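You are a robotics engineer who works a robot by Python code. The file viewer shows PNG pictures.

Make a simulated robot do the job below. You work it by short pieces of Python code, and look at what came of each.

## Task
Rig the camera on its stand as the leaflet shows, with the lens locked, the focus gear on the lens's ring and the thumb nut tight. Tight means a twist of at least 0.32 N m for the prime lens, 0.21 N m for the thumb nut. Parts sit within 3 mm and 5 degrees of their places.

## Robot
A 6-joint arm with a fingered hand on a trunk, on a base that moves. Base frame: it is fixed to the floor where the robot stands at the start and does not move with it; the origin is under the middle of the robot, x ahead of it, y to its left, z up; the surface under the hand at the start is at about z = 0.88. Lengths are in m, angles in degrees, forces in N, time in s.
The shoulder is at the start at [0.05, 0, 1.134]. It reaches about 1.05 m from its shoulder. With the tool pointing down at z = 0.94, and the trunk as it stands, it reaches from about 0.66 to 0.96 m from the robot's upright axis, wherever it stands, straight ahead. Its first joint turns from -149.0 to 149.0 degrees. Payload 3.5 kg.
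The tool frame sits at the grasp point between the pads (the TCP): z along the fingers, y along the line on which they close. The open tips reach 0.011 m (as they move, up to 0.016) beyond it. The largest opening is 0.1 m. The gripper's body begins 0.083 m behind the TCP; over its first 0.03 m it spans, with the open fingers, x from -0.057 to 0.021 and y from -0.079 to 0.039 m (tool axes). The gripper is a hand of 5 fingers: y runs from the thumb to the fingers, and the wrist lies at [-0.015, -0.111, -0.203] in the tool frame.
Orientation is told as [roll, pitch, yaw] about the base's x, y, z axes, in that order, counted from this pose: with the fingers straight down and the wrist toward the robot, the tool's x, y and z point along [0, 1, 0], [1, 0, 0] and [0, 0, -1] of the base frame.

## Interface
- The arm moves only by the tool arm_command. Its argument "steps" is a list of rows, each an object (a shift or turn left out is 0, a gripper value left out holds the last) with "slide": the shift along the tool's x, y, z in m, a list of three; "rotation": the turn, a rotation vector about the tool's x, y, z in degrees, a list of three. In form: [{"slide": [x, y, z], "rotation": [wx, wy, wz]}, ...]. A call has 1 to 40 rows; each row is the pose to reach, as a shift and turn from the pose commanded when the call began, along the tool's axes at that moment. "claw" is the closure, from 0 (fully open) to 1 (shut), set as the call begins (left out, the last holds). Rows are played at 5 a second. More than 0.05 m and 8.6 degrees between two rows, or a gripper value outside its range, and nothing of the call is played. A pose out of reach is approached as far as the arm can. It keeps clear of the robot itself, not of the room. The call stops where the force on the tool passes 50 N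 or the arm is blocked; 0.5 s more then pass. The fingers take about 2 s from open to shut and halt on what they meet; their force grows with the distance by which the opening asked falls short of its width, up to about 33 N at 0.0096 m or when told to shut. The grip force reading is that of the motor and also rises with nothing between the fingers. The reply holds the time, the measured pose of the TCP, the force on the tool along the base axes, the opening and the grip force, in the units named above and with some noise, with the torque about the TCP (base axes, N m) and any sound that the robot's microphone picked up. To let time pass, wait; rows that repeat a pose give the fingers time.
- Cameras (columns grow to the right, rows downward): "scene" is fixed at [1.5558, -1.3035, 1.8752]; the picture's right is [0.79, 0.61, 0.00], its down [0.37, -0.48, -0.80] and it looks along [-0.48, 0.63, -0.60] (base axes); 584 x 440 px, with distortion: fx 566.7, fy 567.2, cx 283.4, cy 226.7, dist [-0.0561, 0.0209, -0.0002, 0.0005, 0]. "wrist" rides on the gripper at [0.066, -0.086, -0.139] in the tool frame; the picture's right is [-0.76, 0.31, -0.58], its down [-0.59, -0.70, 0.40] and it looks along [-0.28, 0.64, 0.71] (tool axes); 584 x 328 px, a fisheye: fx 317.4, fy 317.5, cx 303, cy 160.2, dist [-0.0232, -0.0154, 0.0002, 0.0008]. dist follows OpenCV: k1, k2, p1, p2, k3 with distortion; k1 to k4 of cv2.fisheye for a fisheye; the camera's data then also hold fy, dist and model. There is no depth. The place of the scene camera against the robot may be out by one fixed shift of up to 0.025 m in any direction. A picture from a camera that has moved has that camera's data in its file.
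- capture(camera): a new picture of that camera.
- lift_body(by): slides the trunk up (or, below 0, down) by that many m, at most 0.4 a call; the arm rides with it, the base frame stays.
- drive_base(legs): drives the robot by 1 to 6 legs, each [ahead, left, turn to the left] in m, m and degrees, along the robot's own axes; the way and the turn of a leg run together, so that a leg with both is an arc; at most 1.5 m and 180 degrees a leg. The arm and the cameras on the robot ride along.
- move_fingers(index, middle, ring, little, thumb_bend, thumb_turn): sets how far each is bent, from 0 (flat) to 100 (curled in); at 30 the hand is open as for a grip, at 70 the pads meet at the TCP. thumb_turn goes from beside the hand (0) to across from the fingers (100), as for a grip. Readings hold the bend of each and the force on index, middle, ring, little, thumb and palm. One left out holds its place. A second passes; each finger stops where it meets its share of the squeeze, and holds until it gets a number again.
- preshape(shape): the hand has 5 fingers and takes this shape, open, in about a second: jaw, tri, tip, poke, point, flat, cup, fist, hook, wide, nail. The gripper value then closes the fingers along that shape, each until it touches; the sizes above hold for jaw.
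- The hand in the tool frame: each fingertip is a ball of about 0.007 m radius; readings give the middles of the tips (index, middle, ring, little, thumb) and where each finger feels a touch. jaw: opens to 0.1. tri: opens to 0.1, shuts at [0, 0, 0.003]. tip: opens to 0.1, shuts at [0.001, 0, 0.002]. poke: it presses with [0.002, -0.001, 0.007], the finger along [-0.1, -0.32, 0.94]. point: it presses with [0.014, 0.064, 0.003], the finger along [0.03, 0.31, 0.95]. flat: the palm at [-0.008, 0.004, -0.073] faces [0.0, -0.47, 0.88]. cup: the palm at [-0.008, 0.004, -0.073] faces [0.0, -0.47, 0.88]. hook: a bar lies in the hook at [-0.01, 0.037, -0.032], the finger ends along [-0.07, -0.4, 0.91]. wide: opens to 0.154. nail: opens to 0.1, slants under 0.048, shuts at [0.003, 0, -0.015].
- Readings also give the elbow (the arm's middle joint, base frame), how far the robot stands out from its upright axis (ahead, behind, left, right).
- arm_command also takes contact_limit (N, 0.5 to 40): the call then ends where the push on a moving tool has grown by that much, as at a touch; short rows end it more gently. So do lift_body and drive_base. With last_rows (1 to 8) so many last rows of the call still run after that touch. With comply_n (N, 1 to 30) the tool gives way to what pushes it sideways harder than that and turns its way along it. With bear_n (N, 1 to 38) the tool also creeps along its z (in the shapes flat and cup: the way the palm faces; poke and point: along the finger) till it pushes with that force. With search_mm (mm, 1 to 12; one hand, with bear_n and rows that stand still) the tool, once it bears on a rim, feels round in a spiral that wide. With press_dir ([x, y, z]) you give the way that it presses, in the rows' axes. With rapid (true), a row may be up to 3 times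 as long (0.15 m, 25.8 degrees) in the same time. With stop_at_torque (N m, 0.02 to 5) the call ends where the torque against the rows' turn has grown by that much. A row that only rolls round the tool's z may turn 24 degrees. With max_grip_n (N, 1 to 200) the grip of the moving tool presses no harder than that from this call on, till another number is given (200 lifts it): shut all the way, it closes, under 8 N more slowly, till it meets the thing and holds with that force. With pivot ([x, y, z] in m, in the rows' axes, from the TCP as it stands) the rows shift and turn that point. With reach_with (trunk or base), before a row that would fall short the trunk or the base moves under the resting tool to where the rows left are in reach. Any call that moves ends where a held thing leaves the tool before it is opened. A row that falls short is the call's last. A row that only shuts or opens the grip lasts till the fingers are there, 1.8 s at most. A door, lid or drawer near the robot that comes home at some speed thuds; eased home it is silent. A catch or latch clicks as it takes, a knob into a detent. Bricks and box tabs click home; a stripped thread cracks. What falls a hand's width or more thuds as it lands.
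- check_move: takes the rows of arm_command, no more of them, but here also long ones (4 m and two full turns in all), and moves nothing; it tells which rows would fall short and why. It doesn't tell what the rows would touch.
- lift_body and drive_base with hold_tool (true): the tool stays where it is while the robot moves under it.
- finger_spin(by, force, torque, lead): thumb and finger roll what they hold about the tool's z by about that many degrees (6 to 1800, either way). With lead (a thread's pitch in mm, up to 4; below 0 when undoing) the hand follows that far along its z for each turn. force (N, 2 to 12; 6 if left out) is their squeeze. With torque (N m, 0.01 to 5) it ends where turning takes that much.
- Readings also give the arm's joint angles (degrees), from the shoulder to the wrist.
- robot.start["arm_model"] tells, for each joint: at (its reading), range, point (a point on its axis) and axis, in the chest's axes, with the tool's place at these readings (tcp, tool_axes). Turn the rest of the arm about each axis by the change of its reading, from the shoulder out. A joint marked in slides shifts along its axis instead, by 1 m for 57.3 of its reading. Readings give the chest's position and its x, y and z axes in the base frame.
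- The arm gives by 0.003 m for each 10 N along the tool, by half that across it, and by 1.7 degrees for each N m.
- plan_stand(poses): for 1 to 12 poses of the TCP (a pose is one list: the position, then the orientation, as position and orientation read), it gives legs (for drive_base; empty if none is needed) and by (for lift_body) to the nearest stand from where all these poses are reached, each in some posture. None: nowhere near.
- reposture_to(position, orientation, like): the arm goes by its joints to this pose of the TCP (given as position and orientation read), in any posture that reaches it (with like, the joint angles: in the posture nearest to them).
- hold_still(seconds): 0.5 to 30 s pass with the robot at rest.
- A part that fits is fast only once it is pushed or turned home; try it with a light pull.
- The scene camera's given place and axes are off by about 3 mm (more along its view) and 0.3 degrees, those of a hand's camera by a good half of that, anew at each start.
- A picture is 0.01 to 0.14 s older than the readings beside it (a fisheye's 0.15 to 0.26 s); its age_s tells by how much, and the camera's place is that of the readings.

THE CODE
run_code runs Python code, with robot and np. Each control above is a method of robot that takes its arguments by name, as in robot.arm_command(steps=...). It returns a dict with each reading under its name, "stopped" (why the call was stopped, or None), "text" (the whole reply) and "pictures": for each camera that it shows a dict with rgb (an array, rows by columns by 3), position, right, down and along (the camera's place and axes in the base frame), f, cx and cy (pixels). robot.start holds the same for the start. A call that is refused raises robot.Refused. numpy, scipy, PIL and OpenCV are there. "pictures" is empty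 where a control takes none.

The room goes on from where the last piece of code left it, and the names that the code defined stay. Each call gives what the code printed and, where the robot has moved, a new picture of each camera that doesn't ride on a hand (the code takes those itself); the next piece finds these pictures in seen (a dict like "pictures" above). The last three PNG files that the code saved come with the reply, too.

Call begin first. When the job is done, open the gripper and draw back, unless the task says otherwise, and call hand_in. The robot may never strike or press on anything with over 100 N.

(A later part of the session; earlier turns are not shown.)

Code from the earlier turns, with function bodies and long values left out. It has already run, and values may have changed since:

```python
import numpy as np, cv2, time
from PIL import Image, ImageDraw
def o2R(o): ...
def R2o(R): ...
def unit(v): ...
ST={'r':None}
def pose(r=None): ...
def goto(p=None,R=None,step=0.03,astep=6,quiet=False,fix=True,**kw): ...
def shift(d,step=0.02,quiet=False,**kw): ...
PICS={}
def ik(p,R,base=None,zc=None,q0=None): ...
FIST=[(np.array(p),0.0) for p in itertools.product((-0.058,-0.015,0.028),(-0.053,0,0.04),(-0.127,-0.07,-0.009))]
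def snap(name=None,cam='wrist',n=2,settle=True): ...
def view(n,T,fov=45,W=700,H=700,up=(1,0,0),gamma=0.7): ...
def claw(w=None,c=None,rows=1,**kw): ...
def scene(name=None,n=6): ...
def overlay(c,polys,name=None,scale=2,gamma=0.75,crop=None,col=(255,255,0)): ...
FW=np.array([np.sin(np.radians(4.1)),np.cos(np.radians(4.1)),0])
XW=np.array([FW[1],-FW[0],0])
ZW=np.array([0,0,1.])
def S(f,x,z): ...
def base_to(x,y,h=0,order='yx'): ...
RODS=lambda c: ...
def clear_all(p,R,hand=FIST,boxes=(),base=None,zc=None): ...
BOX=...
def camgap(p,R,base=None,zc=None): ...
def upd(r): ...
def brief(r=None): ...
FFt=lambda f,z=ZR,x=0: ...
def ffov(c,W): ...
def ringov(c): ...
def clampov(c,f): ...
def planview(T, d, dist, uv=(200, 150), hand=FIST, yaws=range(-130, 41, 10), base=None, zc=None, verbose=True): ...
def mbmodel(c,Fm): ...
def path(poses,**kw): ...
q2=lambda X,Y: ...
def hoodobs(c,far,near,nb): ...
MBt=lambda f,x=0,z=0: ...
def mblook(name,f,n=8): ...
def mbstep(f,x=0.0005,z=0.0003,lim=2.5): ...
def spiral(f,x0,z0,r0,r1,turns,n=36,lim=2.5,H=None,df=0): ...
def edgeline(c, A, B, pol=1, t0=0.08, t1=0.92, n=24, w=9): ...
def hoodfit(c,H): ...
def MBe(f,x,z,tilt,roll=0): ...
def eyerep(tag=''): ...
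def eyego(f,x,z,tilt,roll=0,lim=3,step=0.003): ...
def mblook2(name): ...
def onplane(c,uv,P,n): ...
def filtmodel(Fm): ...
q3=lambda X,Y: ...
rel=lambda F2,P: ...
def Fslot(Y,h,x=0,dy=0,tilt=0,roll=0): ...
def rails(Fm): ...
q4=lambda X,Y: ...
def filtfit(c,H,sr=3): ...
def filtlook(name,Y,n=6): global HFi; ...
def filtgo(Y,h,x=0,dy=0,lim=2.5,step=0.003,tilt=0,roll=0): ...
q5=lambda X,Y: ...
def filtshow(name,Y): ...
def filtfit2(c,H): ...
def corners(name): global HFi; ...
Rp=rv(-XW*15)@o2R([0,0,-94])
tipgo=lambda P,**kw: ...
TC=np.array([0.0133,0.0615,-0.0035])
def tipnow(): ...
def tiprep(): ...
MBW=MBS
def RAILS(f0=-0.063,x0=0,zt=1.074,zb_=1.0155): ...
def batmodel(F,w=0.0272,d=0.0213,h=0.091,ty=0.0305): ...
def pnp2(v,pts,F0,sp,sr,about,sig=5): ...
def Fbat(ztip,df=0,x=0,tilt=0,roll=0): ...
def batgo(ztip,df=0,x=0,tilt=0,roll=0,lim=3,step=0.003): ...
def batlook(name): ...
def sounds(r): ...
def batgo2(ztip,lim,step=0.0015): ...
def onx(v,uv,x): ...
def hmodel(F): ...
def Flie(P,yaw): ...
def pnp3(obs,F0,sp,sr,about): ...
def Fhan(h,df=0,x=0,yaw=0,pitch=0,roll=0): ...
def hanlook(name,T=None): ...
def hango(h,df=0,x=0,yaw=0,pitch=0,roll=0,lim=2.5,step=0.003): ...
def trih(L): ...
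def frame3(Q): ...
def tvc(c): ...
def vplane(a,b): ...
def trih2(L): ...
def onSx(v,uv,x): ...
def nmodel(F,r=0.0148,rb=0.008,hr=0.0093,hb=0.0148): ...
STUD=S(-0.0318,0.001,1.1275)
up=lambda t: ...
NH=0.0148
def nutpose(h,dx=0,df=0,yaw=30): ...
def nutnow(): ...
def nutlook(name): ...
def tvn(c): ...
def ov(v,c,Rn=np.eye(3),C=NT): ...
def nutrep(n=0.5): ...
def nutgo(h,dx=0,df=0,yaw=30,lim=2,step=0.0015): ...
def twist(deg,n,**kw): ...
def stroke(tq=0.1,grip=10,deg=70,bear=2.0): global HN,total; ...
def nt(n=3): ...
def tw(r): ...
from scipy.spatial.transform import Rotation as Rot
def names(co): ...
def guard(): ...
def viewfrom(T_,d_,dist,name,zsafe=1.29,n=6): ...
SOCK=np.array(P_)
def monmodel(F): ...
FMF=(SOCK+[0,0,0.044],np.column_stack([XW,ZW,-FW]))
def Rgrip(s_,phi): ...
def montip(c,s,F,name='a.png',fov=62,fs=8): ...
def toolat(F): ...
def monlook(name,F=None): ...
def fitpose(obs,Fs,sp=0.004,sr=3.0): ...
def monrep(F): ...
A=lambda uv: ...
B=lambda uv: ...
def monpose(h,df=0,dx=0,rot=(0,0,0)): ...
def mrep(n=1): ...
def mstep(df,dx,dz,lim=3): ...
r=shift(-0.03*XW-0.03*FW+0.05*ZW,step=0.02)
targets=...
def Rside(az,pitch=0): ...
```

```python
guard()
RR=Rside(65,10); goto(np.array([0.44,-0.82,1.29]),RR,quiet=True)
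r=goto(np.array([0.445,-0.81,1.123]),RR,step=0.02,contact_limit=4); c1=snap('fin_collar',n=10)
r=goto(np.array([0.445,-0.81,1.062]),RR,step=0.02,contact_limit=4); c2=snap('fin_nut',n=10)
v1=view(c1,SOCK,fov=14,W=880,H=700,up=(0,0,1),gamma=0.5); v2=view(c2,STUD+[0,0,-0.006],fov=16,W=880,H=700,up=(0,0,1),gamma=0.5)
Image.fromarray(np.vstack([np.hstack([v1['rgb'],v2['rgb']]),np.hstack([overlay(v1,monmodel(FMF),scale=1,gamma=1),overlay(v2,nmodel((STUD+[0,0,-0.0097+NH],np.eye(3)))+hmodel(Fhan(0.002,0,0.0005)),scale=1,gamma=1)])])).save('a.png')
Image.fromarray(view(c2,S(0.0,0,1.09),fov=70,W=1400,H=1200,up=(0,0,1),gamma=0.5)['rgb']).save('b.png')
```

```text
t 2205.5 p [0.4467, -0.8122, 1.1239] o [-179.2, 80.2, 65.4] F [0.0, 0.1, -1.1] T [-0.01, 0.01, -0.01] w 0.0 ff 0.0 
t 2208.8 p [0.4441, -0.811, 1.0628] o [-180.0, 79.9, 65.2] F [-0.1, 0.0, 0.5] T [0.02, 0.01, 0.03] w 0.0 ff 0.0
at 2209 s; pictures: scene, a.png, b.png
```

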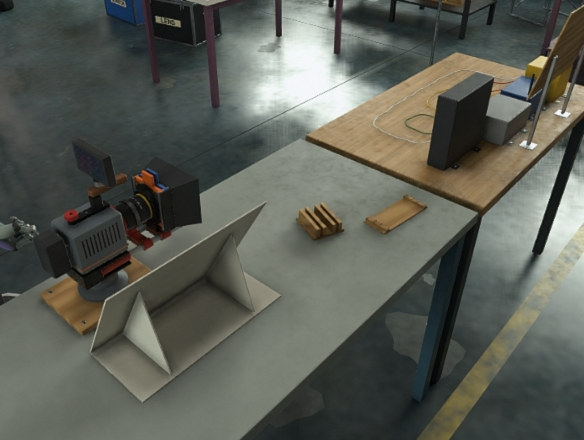

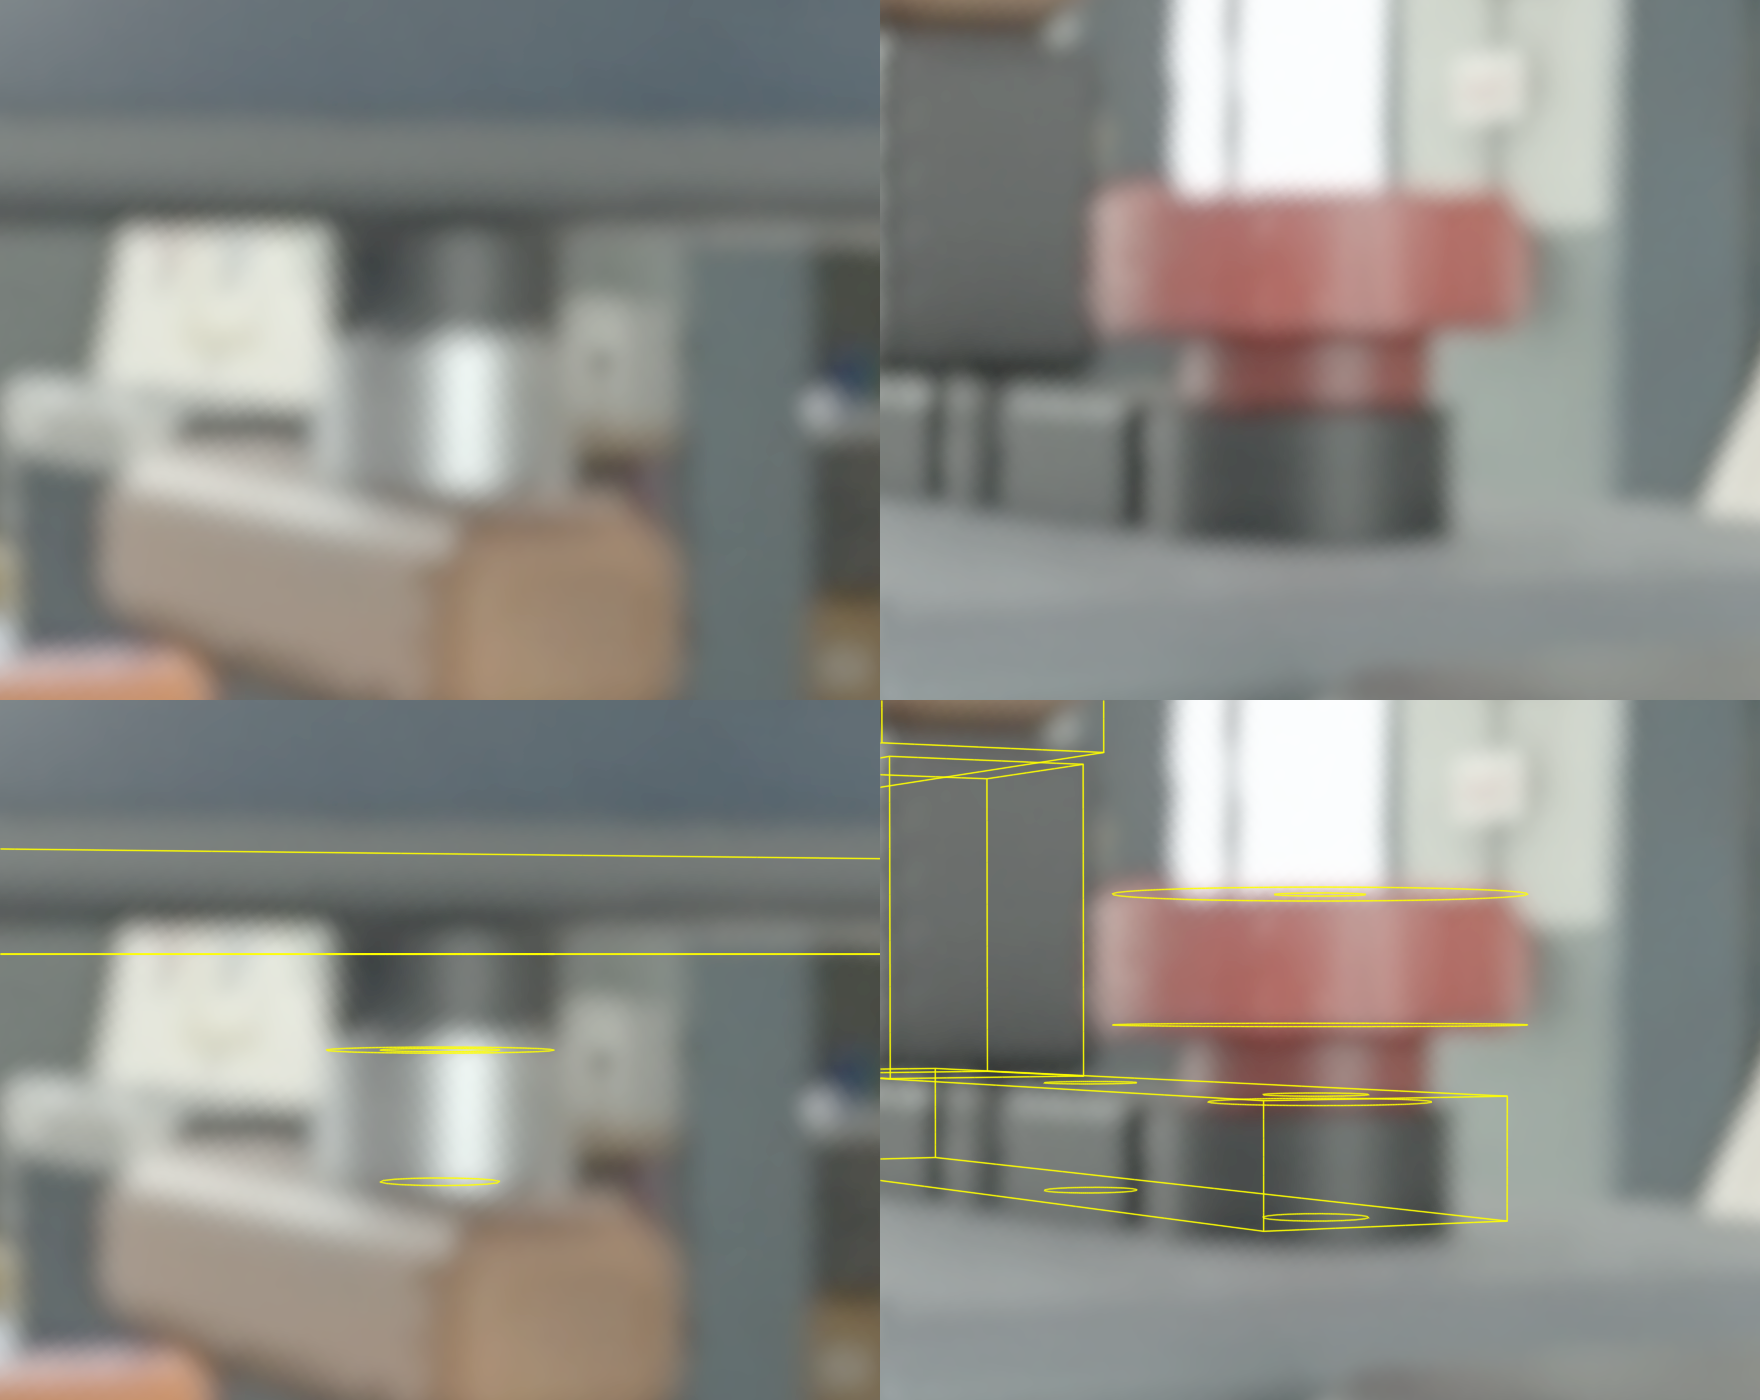

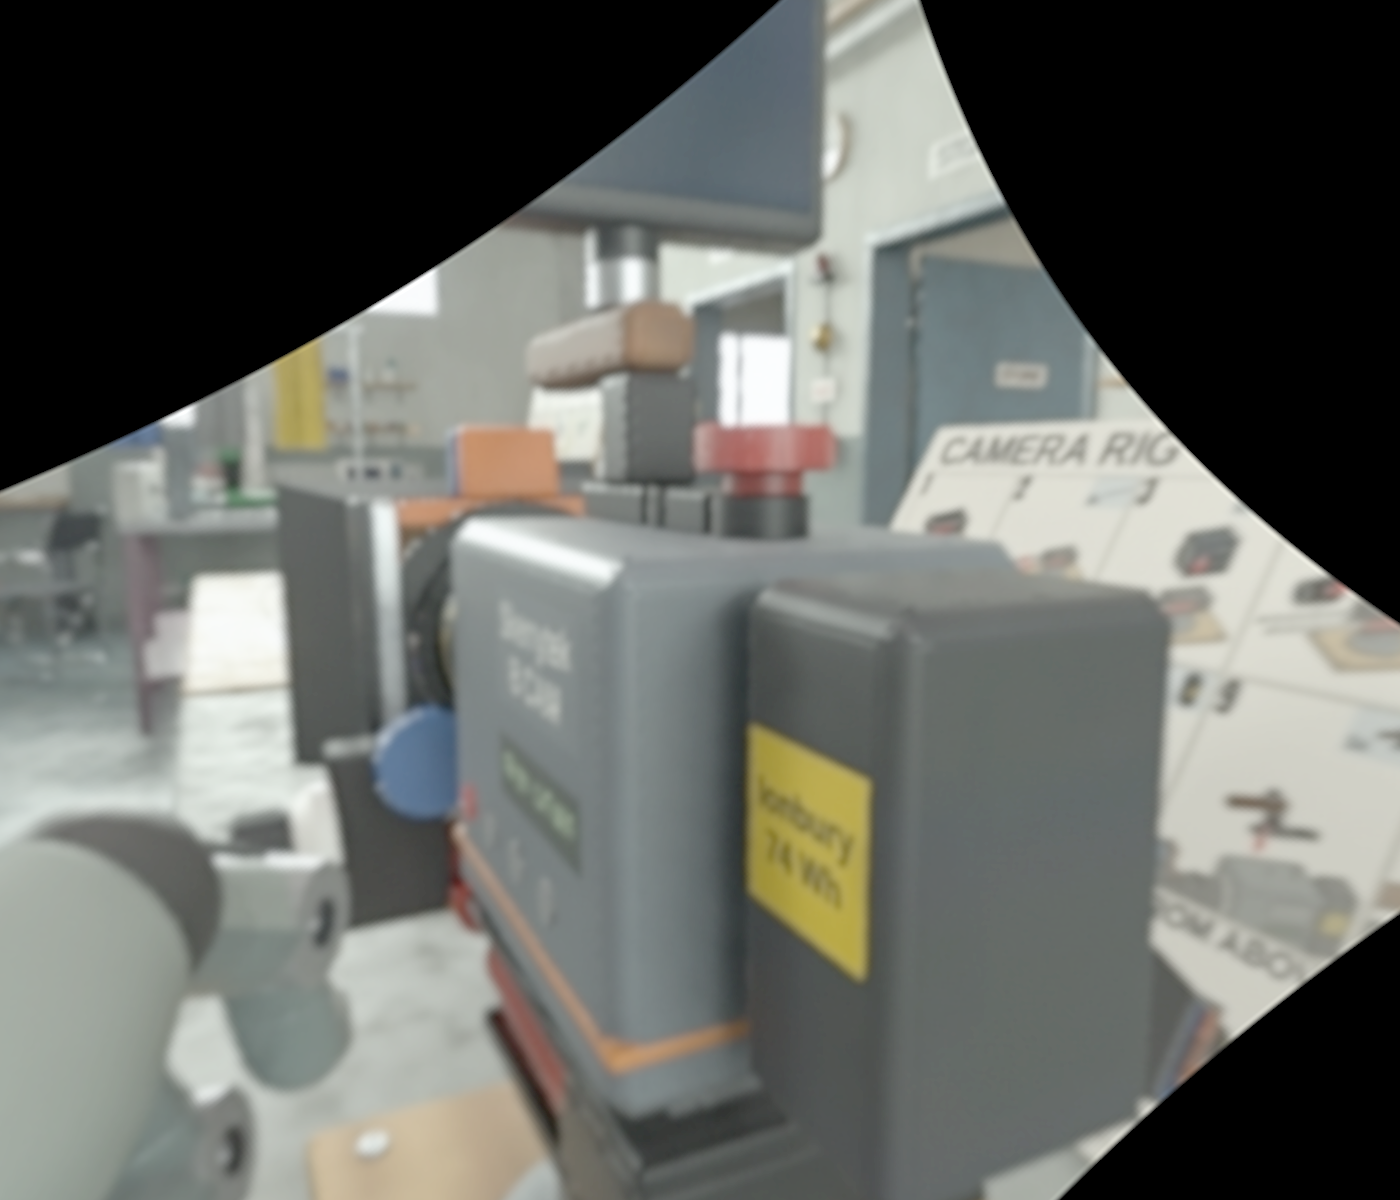

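```python
guard()
goto(np.array([0.44,-0.82,1.34]),RR,step=0.025,quiet=True)
goto(np.array([0.48,-0.86,1.36]),o2R([0,0,-70]),quiet=True); print(ST['r']['joint angles'])
base_to(-0.22,-0.5,order='yx'); brief()
for T_,d_,dist in ((S(0.105,-0.04,1.035),(0.55,0,-0.83),0.24),(S(0.17,-0.04,1.04),(0.85,0.1,-0.5),0.27),(S(0.25,0,0.98),(0.5,-0.6,-0.6),0.26)):
    planview(T_,unit(np.array(d_)),dist)
print(type(MBW),MBW); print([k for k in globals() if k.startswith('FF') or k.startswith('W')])
```

```text
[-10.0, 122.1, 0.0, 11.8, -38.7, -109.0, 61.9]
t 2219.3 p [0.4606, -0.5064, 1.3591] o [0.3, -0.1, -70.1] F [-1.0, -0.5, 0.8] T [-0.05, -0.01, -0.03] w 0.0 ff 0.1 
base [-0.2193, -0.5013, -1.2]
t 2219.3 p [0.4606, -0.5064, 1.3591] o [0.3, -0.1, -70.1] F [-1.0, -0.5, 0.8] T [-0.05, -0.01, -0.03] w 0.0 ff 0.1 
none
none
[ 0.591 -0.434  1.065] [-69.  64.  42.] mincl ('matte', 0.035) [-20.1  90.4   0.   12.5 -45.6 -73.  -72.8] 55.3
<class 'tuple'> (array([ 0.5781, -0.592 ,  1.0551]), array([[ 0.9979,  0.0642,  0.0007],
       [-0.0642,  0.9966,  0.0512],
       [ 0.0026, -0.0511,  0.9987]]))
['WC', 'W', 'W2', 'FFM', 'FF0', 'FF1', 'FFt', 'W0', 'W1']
at 2219 s; pictures: scene
```

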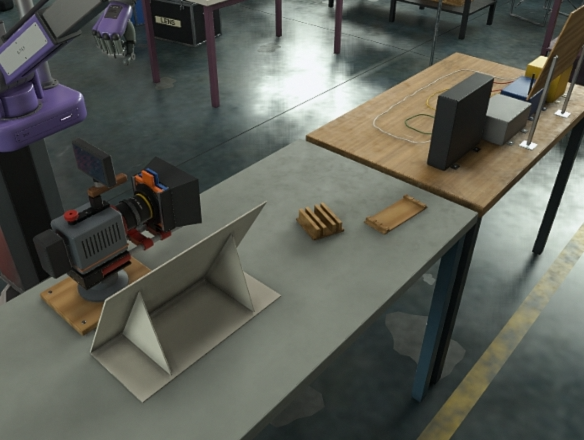

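```python
s=scene('s_final1',n=16)
ks=[k for k,c_ in PICS.items() if isinstance(c_,dict) and c_.get('model')!='fisheye' and 'rgb' in c_ and c_['rgb'].shape[0]==440]
print(ks[-70:])
print([k for k,c_ in PICS.items() if isinstance(c_,dict) and c_.get('model')=='fisheye'][-150:])
w=view(s,S(0.17,0,1.04),fov=14,W=1400,H=1200,up=(0,0,1),gamma=0.5)
Image.fromarray(w['rgb']).save('a.png')
Image.fromarray(overlay(w,list(mbmodel(w,MBW))+list(RODS(w)),scale=1,gamma=1)).save('b.png')
```

```text
['sN11', 'sN12', 'sN14', 'sN15', 'sN16', 'sN21', 'sN22', 'sN23', 'sN24', 'sN25', 'sN26', 'sN27', 'sN28', 'sN29', 'sN30', 'sN31', 'sN32', 'sN33', 'sN34', 'sN35', 'sN36', 'sN37', 'sP1', 'sP2', 'sP3', 'sP4', 'sB7', 'sB8', 'sB9', 'sB10', 'sB11', 'sB12', 'sH', 'sH8', 'sH11', 'sH12', 'sH13', 'sH14', 'sH15', 'sH16', 'sH17', 'sH18', 'sH19', 'sH20', 'sT5', 'sT6', 'sT7', 'sT8', 'sT9', 'sT10', 'sn_a', 'sn_b', 'sn_c', 'sn_d', 'sn_e', 'sn_g', 's_nutdone', 's_sock', 'smg0', 'smg1', 'smg3', 'smg5', 'smg6', 'smg8', 'smg9', 'smi0', 'smi1', 'smi2', 'smi3', 's_final1']
['ff13', 'ff14', 'ff15', 'ff16', 'ff17', 'ff18', 'M0', 'M1', 'M2', 'M3', 'M4', 'M5', 'M6', 'M7', 'M8', 'M9', 'M10', 'M11', 'M12', 'M13', 'M14', 'M15', 'M16', 'M17', 'M18', 'M19', 'M20', 'M21', 'M22', 'M23', 'M24', 'M25', 'M26', 'M27', 'M28', 'M29', 'M30', 'Mx', 'M31', 'M32', 'M33', 'M34', 'M35', 'M36', 'M37', 'M38', 'M40', 'M41', 'N1', 'N2', 'N5', 'N6', 'N7', 'N8', 'N9', 'N10', 'N11', 'N12', 'N13', 'N14', 'N15', 'N16', 'N17', 'N18', 'N19', 'N20', 'N21', 'N22', 'N23', 'N24', 'N25', 'N26', 'N27', 'N28', 'N29', 'N30', 'N31', 'N32', 'N33', 'N34', 'N35', 'N36', 'N37', 'Q0', 'Q1', 'Q2', 'Q3', 'H2', 'H3', 'H4', 'H5', 'H6', 'H7', 'H8', 'H9', 'H10', 'H11', 'H12', 'H13', 'H14', 'H15', 'H16', 'H17', 'H18', 'H19', 'H20', 'H21', 'T0', 'T1', 'T2', 'T3', 'T4',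 'T6', 'T7', 'T8', 'T9', 'T10', 'n_a', 'n_b', 'n_c', 'n_d', 'n_e', 'n_f0', 'n_f1', 'n_g', 'sock0', 'sock1', 'sock2', 'sock3', 'sock3b', 'mon0', 'mon1', 'mon2', 'mon3', 'mg0', 'mg1', 'mg2', 'mg3', 'mg4', 'mg5', 'mg6', 'mg7', 'mg8', 'mg9', 'mi0', 'mi1', 'mi2', 'mi3', 'fin_collar', 'fin_nut']
at 2219 s; pictures: a.png, b.png
```

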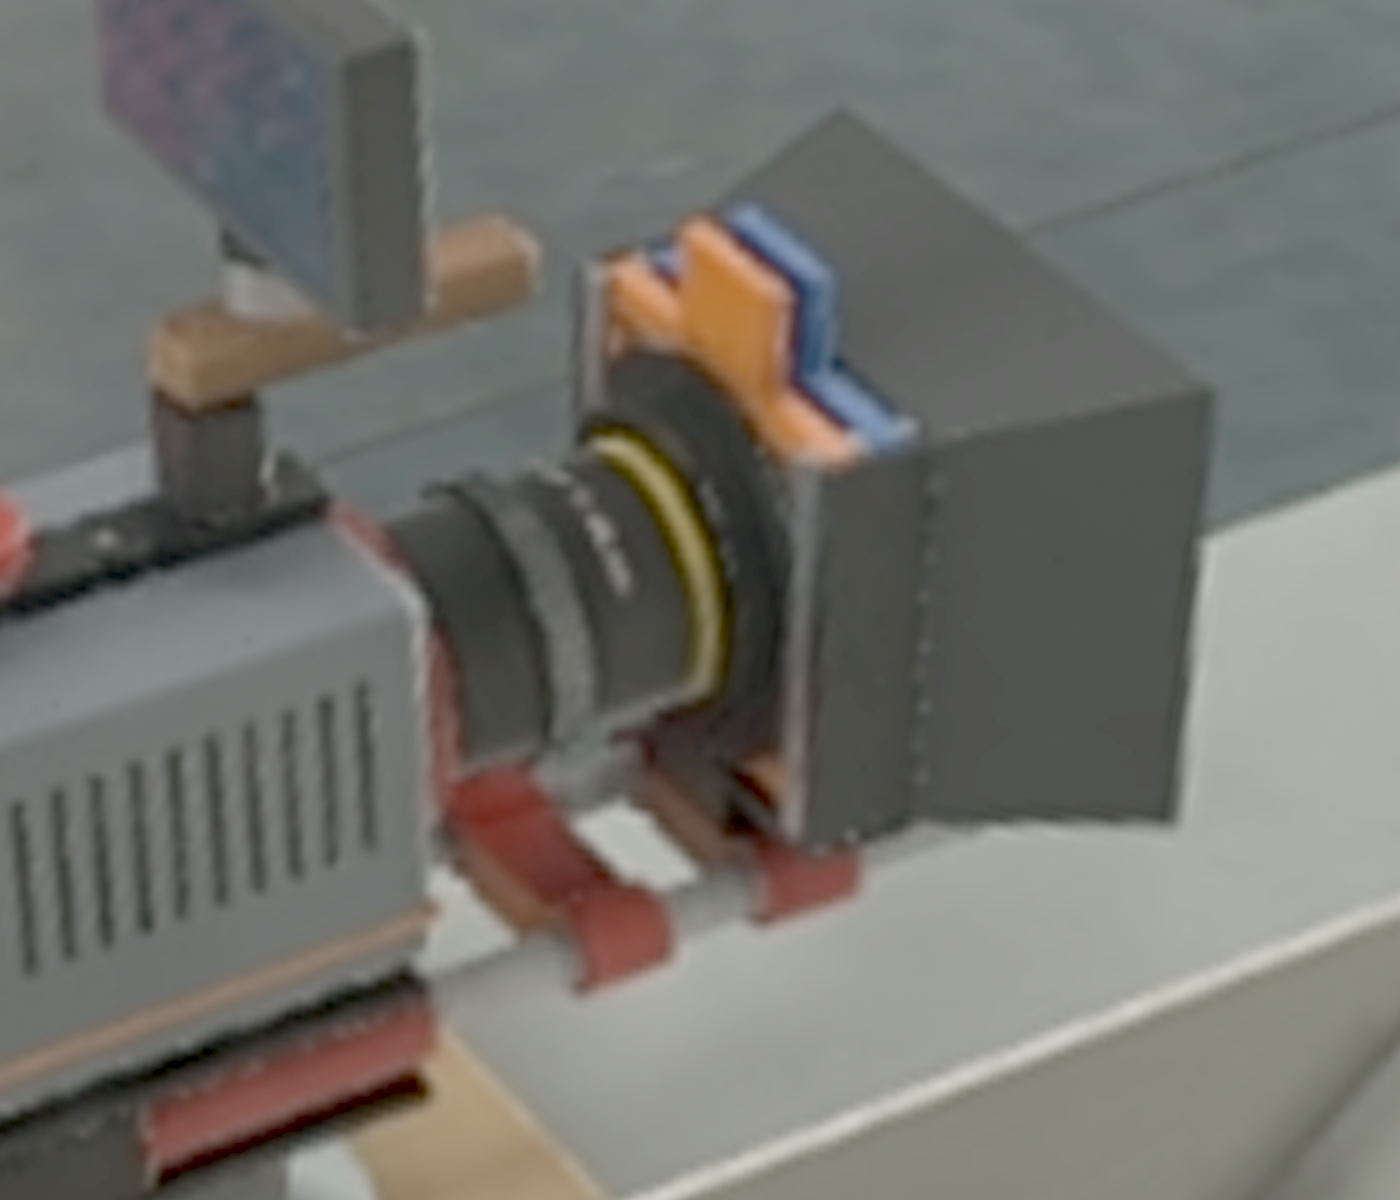

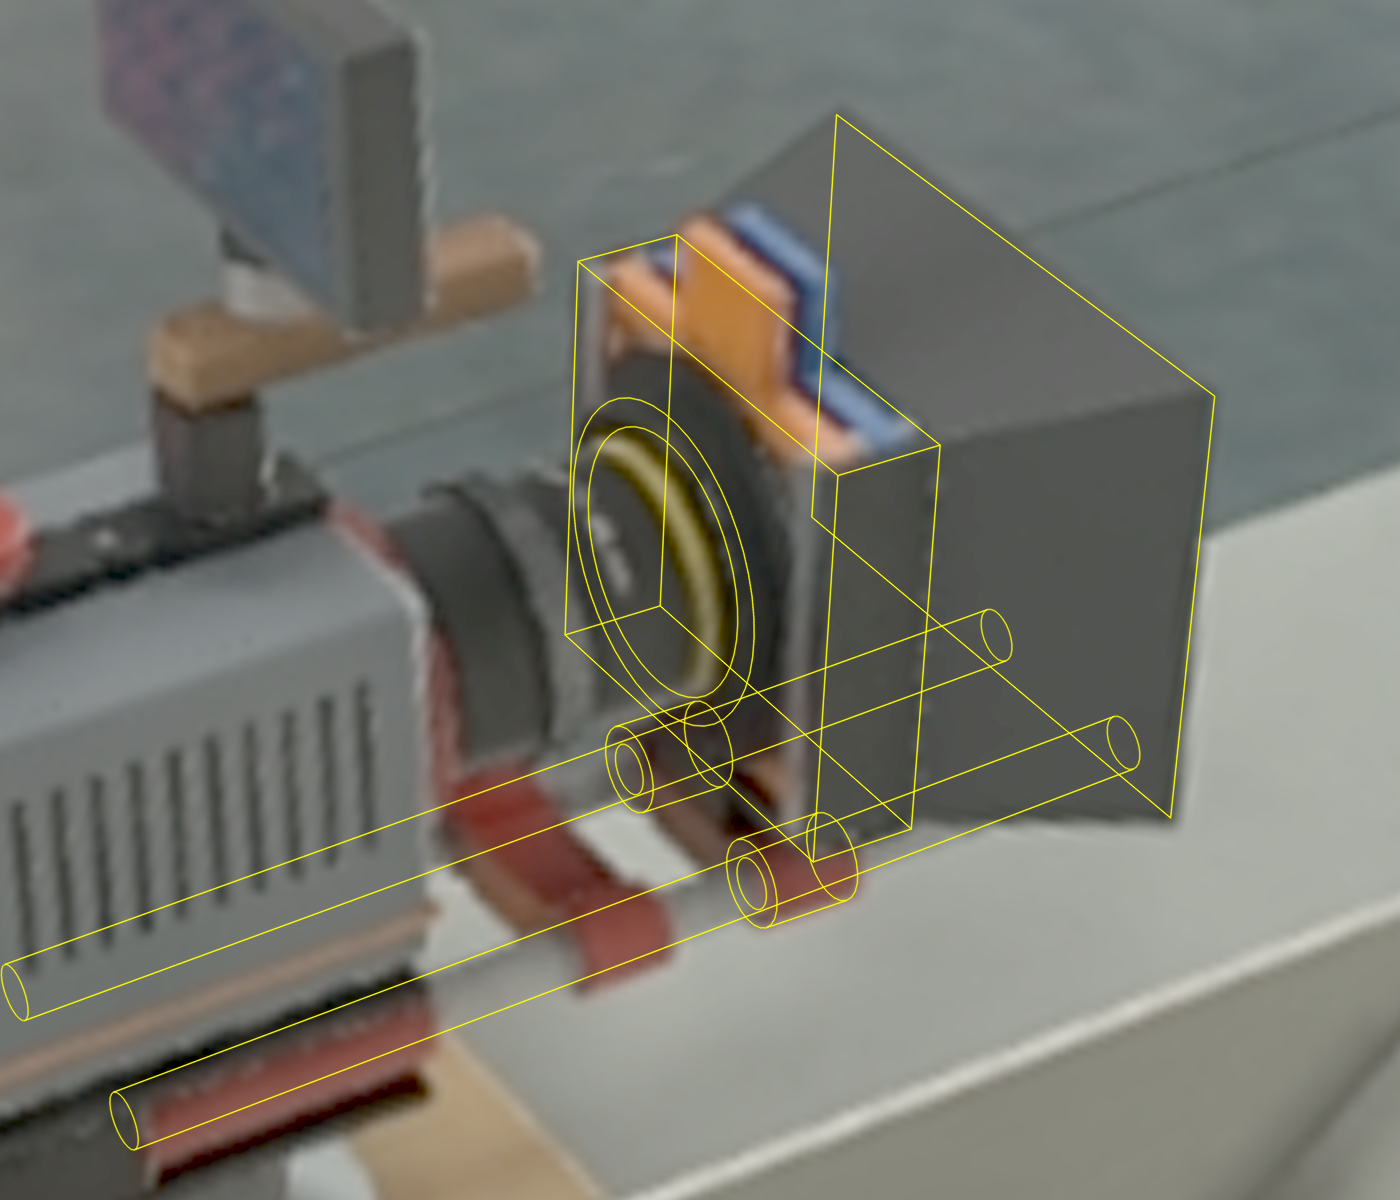

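```python
def pshift(a,b,P,fov):
    va=view(a,P,fov=fov,W=200,H=200,up=(0,0,1),gamma=0.6)['rgb']; vb=view(b,P,fov=fov,W=200,H=200,up=(0,0,1),gamma=0.6)['rgb']
    ga=cv2.cvtColor(va,cv2.COLOR_RGB2GRAY).astype(np.float32); gb=cv2.cvtColor(vb,cv2.COLOR_RGB2GRAY).astype(np.float32)
    Wm=np.eye(2,3,dtype=np.float32)
    try: cc,Wm=cv2.findTransformECC(ga,gb,Wm,cv2.MOTION_TRANSLATION,(3,200,1e-6))
    except cv2.error: return None
    mm=np.linalg.norm(P-np.array(a['position']))*2*np.tan(np.radians(fov/2))/200*1e3
    return (Wm[:,2]*mm).round(2),round(cc,3)
pts={'hood corner':(S(0.255,0.08,1.125),2.0),'mb clamp':(S(0.185,0.03,0.97),1.6),'ff clamp':(S(0.125,0.03,0.97),1.6),'tabs':(S(0.19,0,1.125),2.4),'body':(S(0.0,0.046,1.05),3)}
for k_ in ('sP4','sB12','sH','sH20','sT10','s_nutdone','smi0'):
    print(k_,{n_:pshift(PICS[k_],s,P_,f_) for n_,(P_,f_) in pts.items()})
```

```text
sP4 {'hood corner': (array([ 0.94, -0.3 ]), 0.889), 'mb clamp': (array([ 1.03, -0.25]), 0.995), 'ff clamp': (array([ 0.62, -0.14]), 0.995), 'tabs': (array([ 1.17, -0.43]), 0.955), 'body': (array([ 0.01, -0.  ]), 0.999)}
sB12 {'hood corner': (array([ 0.81, -0.19]), 0.975), 'mb clamp': (array([ 0.91, -0.36]), 0.992), 'ff clamp': (array([ 0.54, -0.18]), 0.997), 'tabs': (array([ 1.04, -0.33]), 0.971), 'body': (array([ 0.  , -0.01]), 0.999)}
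sH {'hood corner': (array([1.06, 0.45]), 0.923), 'mb clamp': (array([ 0.87, -0.2 ]), 0.994), 'ff clamp': (array([ 0.53, -0.1 ]), 0.995), 'tabs': (array([ 1.07, -0.69]), 0.916), 'body': (array([ 0.  , -0.02]), 0.998)}
sH20 {'hood corner': (array([ 0.72, -0.22]), 0.997), 'mb clamp': (array([ 0.86, -0.34]), 0.995), 'ff clamp': (array([ 0.47, -0.15]), 0.994), 'tabs': (array([ 0.98, -0.19]), 0.982), 'body': (array([-0., -0.]), 0.999)}
sT10 {'hood corner': (array([ 0.69, -0.19]), 0.997), 'mb clamp': (array([ 0.69, -0.37]), 0.993), 'ff clamp': (array([ 0.43, -0.15]), 0.997), 'tabs': (array([ 0.78, -0.01]), 0.964), 'body': (array([0.01, 0.01]), 0.999)}
s_nutdone {'hood corner': (array([ 0.06, -0.05]), 0.984), 'mb clamp': (array([ 0.  , -0.03]), 0.999), 'ff clamp': (array([-0.05, -0.  ]), 0.999), 'tabs': (array([ 0.14, -0.02]), 0.989), 'body': (array([-0.,  0.]), 0.999)}
smi0 {'hood corner': (array([0.05, 0.02]), 0.99), 'mb clamp': (array([-0.01, -0.02]), 0.999), 'ff clamp': (array([-0.06, -0.02]), 0.998), 'tabs': (array([ 0.13, -0.01]), 0.989), 'body': (array([-0.  ,  0.01]), 0.999)}
at 2219 s; pictures: none, as the robot has not moved
```

```python
print(FFt); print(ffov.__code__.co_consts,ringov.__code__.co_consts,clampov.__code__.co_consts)
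for b in ((-0.22,-0.5,0),(-0.22,-0.28,0),(-0.22,-0.95,0)):
    for d_,dist in (((0.55,0,-0.83),0.28),((0.55,0,-0.83),0.32),((0.75,0,-0.66),0.28),((0.9,0,-0.43),0.3)):
        print(b,d_,dist,end=' '); planview(S(0.108,-0.04,1.04),unit(d_[0]*XW+d_[2]*ZW),dist,base=b,zc=1.2)
```

```text
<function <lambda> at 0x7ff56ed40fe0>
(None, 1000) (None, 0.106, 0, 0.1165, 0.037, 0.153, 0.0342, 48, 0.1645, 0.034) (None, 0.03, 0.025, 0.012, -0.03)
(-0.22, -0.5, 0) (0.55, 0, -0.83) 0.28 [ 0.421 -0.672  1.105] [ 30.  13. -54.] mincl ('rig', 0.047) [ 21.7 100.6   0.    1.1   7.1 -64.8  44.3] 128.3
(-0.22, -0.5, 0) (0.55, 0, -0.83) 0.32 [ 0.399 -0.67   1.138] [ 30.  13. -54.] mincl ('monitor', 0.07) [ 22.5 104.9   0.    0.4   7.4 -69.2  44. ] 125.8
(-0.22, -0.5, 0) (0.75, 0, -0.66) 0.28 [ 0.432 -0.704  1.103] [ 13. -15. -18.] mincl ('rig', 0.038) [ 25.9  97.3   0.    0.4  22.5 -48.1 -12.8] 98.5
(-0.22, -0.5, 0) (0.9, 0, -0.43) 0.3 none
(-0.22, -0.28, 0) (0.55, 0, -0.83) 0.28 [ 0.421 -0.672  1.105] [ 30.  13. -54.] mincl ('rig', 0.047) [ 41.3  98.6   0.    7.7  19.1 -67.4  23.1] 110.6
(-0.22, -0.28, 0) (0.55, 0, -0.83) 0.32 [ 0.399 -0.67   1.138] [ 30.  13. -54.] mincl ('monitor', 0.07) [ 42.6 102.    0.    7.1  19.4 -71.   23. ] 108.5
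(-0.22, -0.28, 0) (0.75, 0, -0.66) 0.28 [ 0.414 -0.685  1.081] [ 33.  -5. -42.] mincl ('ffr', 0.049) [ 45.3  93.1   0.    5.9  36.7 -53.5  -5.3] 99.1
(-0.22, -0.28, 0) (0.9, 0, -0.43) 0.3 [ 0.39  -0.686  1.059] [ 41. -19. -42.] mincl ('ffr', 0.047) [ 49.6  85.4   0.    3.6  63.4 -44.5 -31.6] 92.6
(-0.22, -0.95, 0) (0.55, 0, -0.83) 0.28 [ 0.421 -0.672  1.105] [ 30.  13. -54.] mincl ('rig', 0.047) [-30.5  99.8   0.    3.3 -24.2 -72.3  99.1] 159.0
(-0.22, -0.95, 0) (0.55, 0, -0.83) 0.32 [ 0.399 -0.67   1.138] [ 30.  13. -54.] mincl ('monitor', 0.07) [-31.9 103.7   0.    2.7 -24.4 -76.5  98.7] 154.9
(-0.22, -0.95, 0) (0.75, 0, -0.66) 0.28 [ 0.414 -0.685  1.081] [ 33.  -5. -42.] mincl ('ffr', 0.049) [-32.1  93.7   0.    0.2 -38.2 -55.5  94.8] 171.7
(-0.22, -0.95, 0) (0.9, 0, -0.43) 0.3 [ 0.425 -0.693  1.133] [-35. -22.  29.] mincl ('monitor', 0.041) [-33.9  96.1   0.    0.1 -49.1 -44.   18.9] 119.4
at 2219 s; pictures: none, as the robot has not moved
```

```python
guard()
base_to(-0.22,-0.3,order='yx')
TG=S(0.108,-0.04,1.04); GV=[]
def lowview(T_,d_,dist,name,zs):
    pv=planview(T_,unit(d_),dist)
    if pv is None: return None
    p_,R_=pv; pa,Ra=pose()
    mid=np.array([min(p_[0],0.41),p_[1],max(p_[2],zs)])
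    # test the straight path for clearance first
    for a0,b0 in (((pa,Ra),(mid,R_)),((mid,R_),(p_,R_))):
        for u in np.linspace(0,1,12):
            Ri=Rot.from_rotvec(u*Rot.from_matrix(b0[1]@a0[1].T).as_rotvec()).as_matrix()@a0[1]
            cl=clear_all(a0[0]+u*(b0[0]-a0[0]),Ri,FIST,BOX); k_=min(cl,key=cl.get)
            if cl[k_]<0.02: print('too near',k_,cl[k_],u); return None
    goto(mid,R_,quiet=True); goto(p_,R_,step=0.02,quiet=True,contact_limit=4)
    return snap(name,n=10)
goto(np.array([0.41,-0.45,1.30]),o2R([10,0,-55]),quiet=True)
for k,(d_,dist) in enumerate((((0.55,0,-0.83),0.28),((0.9,0,-0.43),0.3))):
    c=lowview(TG,d_[0]*XW+d_[2]*ZW,dist,'fin_gear%d'%k,1.16)
    if c is not None: GV.append(view(c,TG+0.025*FW,fov=34,W=1500,H=1000,up=(0,0,1),gamma=0.45))
for k,v in enumerate(GV): Image.fromarray(v['rgb']).save('ab'[k]+'.png')
Image.fromarray(overlay(GV[0],list(ringov(GV[0])),scale=1,gamma=1)).save('c.png'); brief()
```

```text
t 2221.2 p [0.4627, -0.2986, 1.3583] o [0.1, -0.1, -70.0] F [0.2, 0.0, -0.4] T [-0.01, -0.01, -0.04] w 0.0 ff 0.0 
base [-0.2138, -0.2943, -0.5]
[ 0.426 -0.681  1.108] [ 27.   9. -46.] mincl ('rig', 0.039) [ 40.4  99.4   0.    7.7  19.7 -67.8  13.5] 103.1
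[ 0.387 -0.677  1.052] [ 48. -13. -48.] mincl ('ffr', 0.044) [ 48.2  84.3   0.    2.2  63.1 -42.8 -21.7] 98.1
t 2236.0 p [0.3856, -0.6771, 1.054] o [48.7, -13.2, -48.1] F [0.05, 0.15, -0.36] T [0.02, -0.01, -0.01] w 0.0 ff 0.1
at 2236 s; pictures: scene, a.png, b.png, c.png
```

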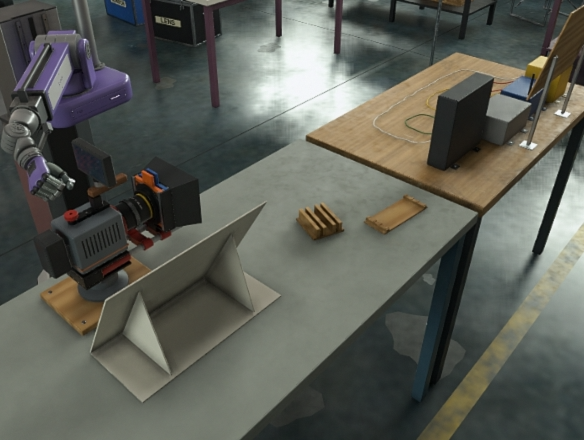

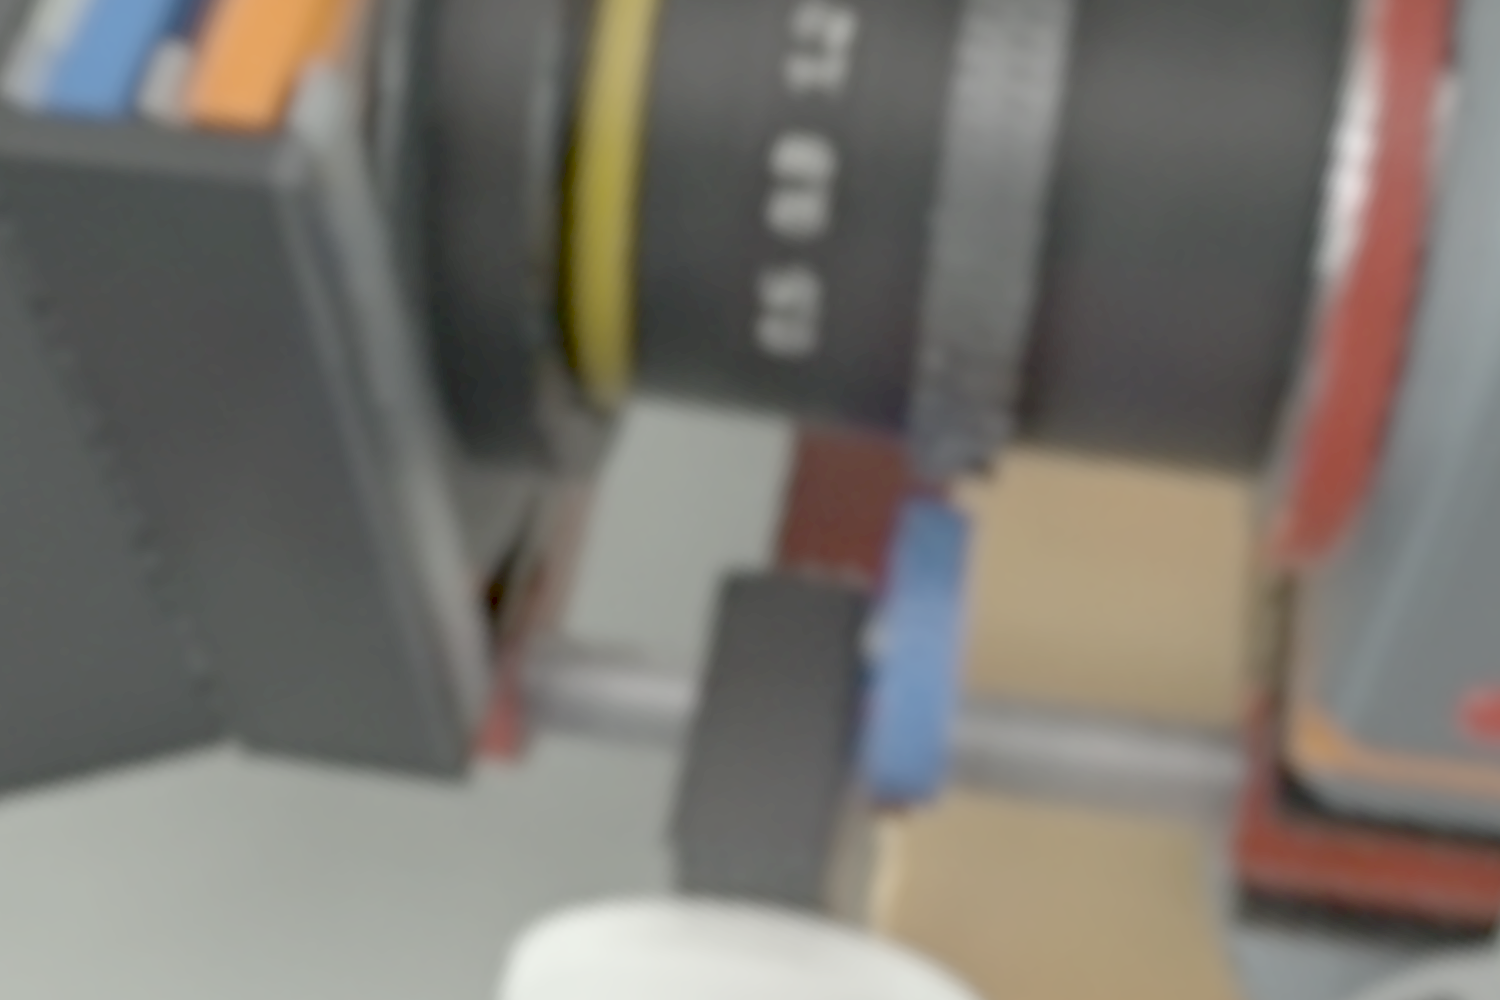

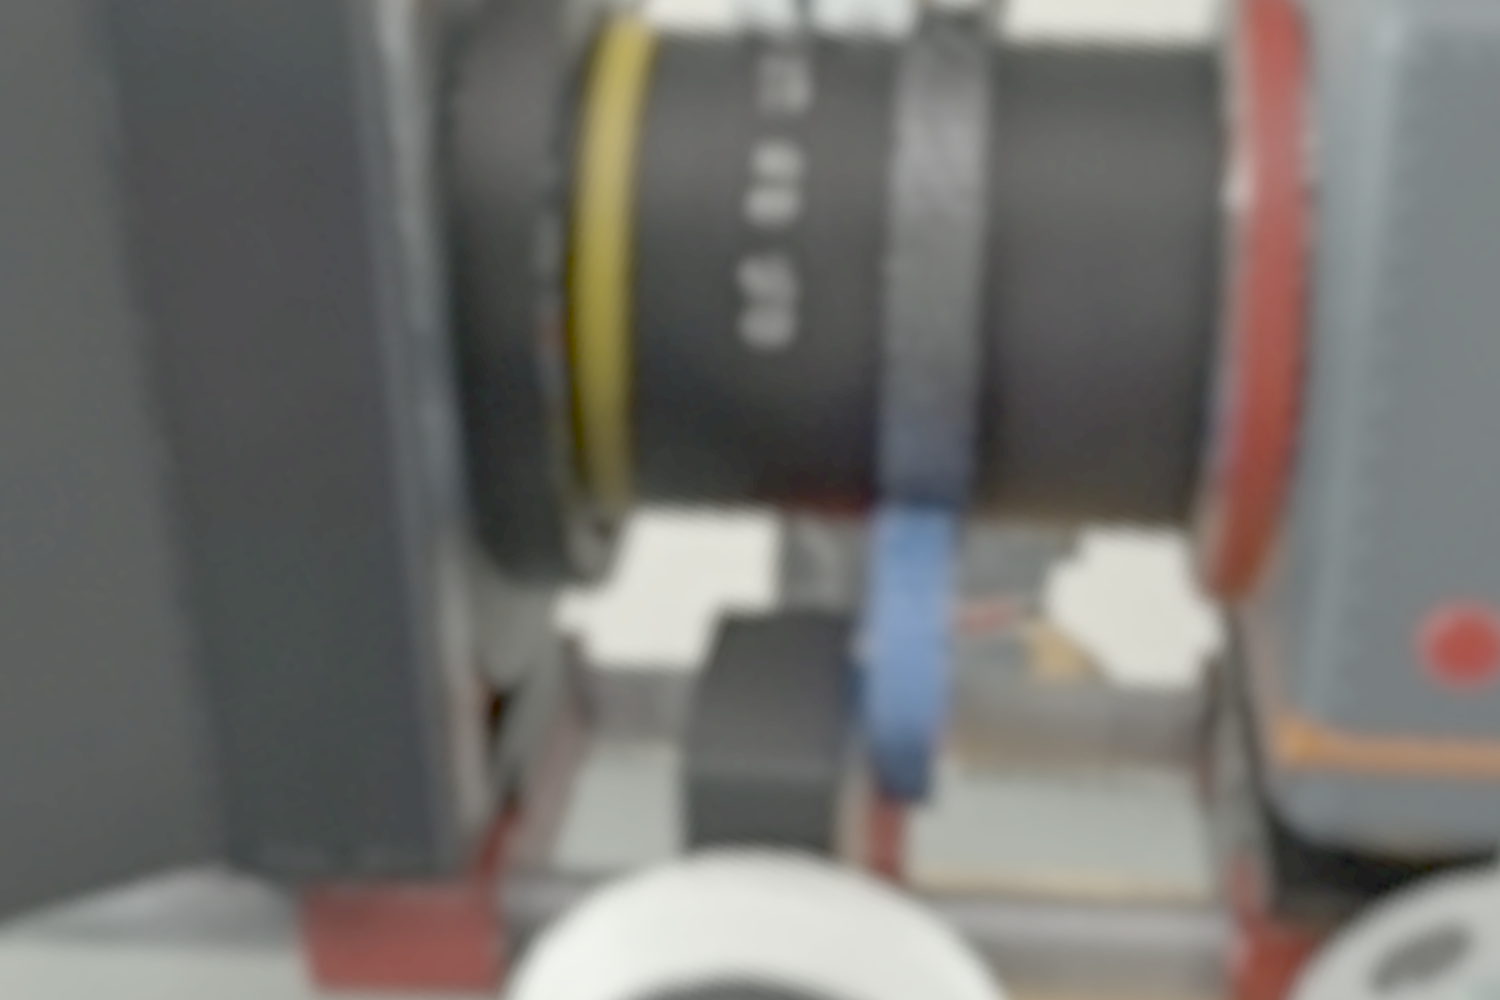

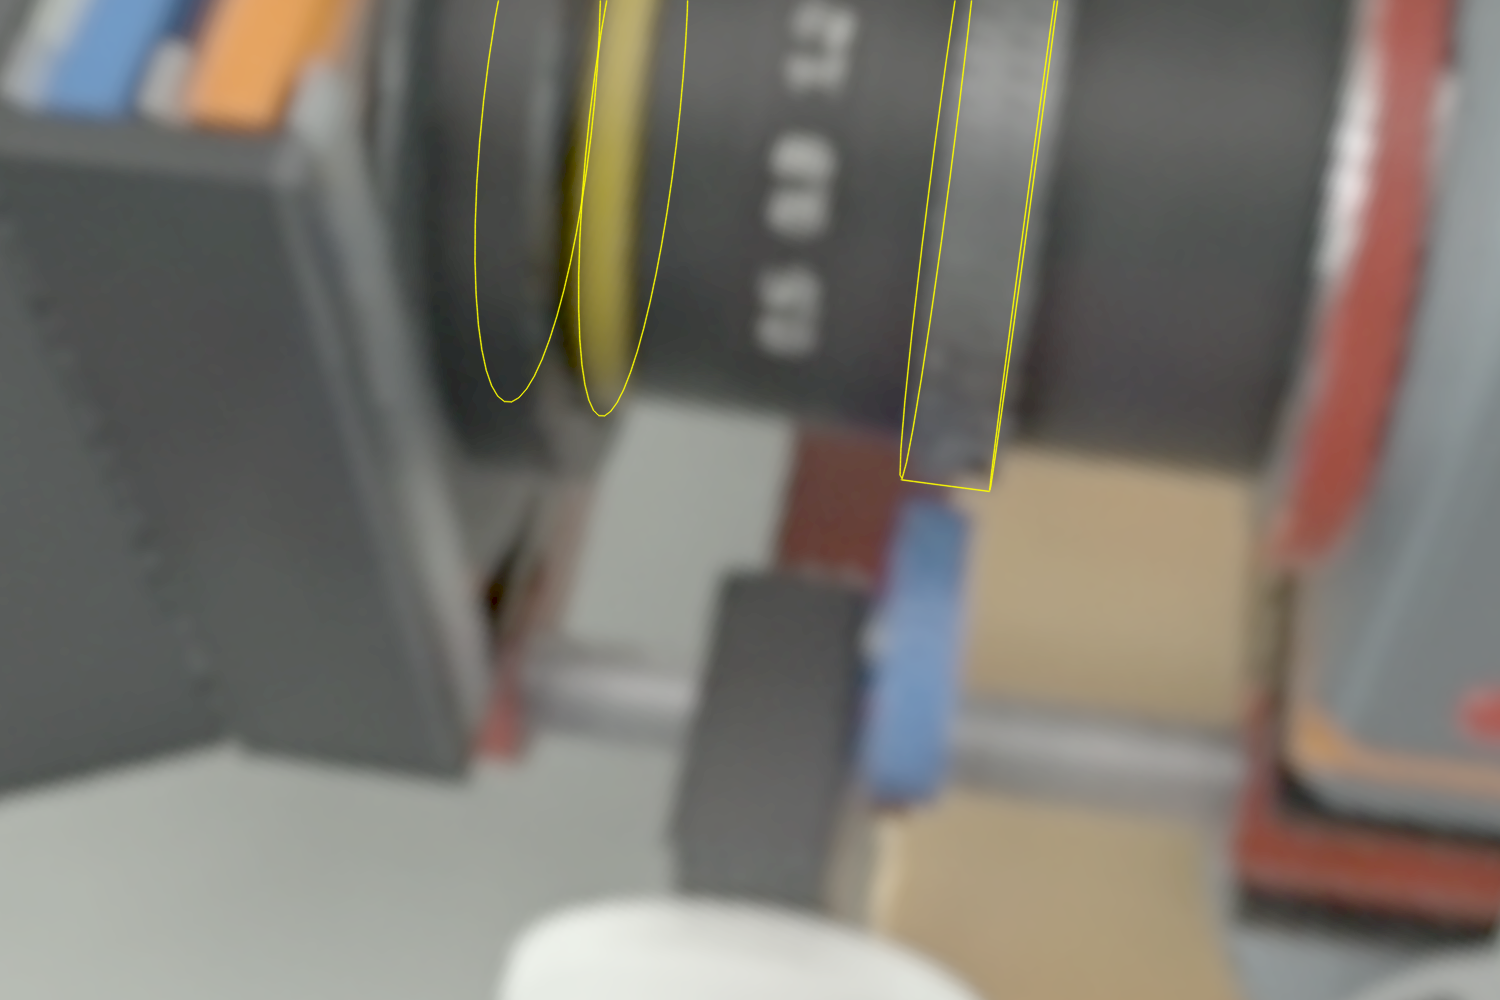

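```python
guard()
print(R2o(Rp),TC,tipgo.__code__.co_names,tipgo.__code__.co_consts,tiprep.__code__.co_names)
pa,Ra=pose(); goto(np.array([0.39,-0.66,1.20]),Ra,step=0.025,quiet=True)
goto(np.array([0.42,-0.45,1.25]),o2R([0,0,-55]),quiet=True)
goto(np.array([0.58,-0.33,1.2]),o2R([0,0,-60]),quiet=True)
base_to(-0.2,-0.265,order='yx')
pt=S(0.33,0,0.9835)-Rp@TC; print(pt,ik(pt,Rp),camgap(pt,Rp),clear_all(pt,Rp,FIST,BOX)); brief(); print(ST['r']['joint angles'])
```

```text
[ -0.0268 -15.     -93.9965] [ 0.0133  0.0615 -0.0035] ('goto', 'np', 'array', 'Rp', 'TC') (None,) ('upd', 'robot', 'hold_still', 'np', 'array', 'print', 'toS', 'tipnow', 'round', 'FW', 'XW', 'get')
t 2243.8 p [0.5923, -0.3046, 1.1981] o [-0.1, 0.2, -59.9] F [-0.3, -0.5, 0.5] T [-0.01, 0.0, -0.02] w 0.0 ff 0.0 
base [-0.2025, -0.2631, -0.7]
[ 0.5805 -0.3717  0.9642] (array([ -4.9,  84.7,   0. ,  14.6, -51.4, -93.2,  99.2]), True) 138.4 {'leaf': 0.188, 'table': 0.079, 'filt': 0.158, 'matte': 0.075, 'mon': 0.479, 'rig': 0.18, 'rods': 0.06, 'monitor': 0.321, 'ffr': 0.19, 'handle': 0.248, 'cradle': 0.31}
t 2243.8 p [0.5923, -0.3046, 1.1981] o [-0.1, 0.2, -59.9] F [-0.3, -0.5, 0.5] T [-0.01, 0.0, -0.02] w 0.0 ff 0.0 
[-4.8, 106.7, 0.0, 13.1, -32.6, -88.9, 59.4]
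at 2244 s; pictures: scene
```

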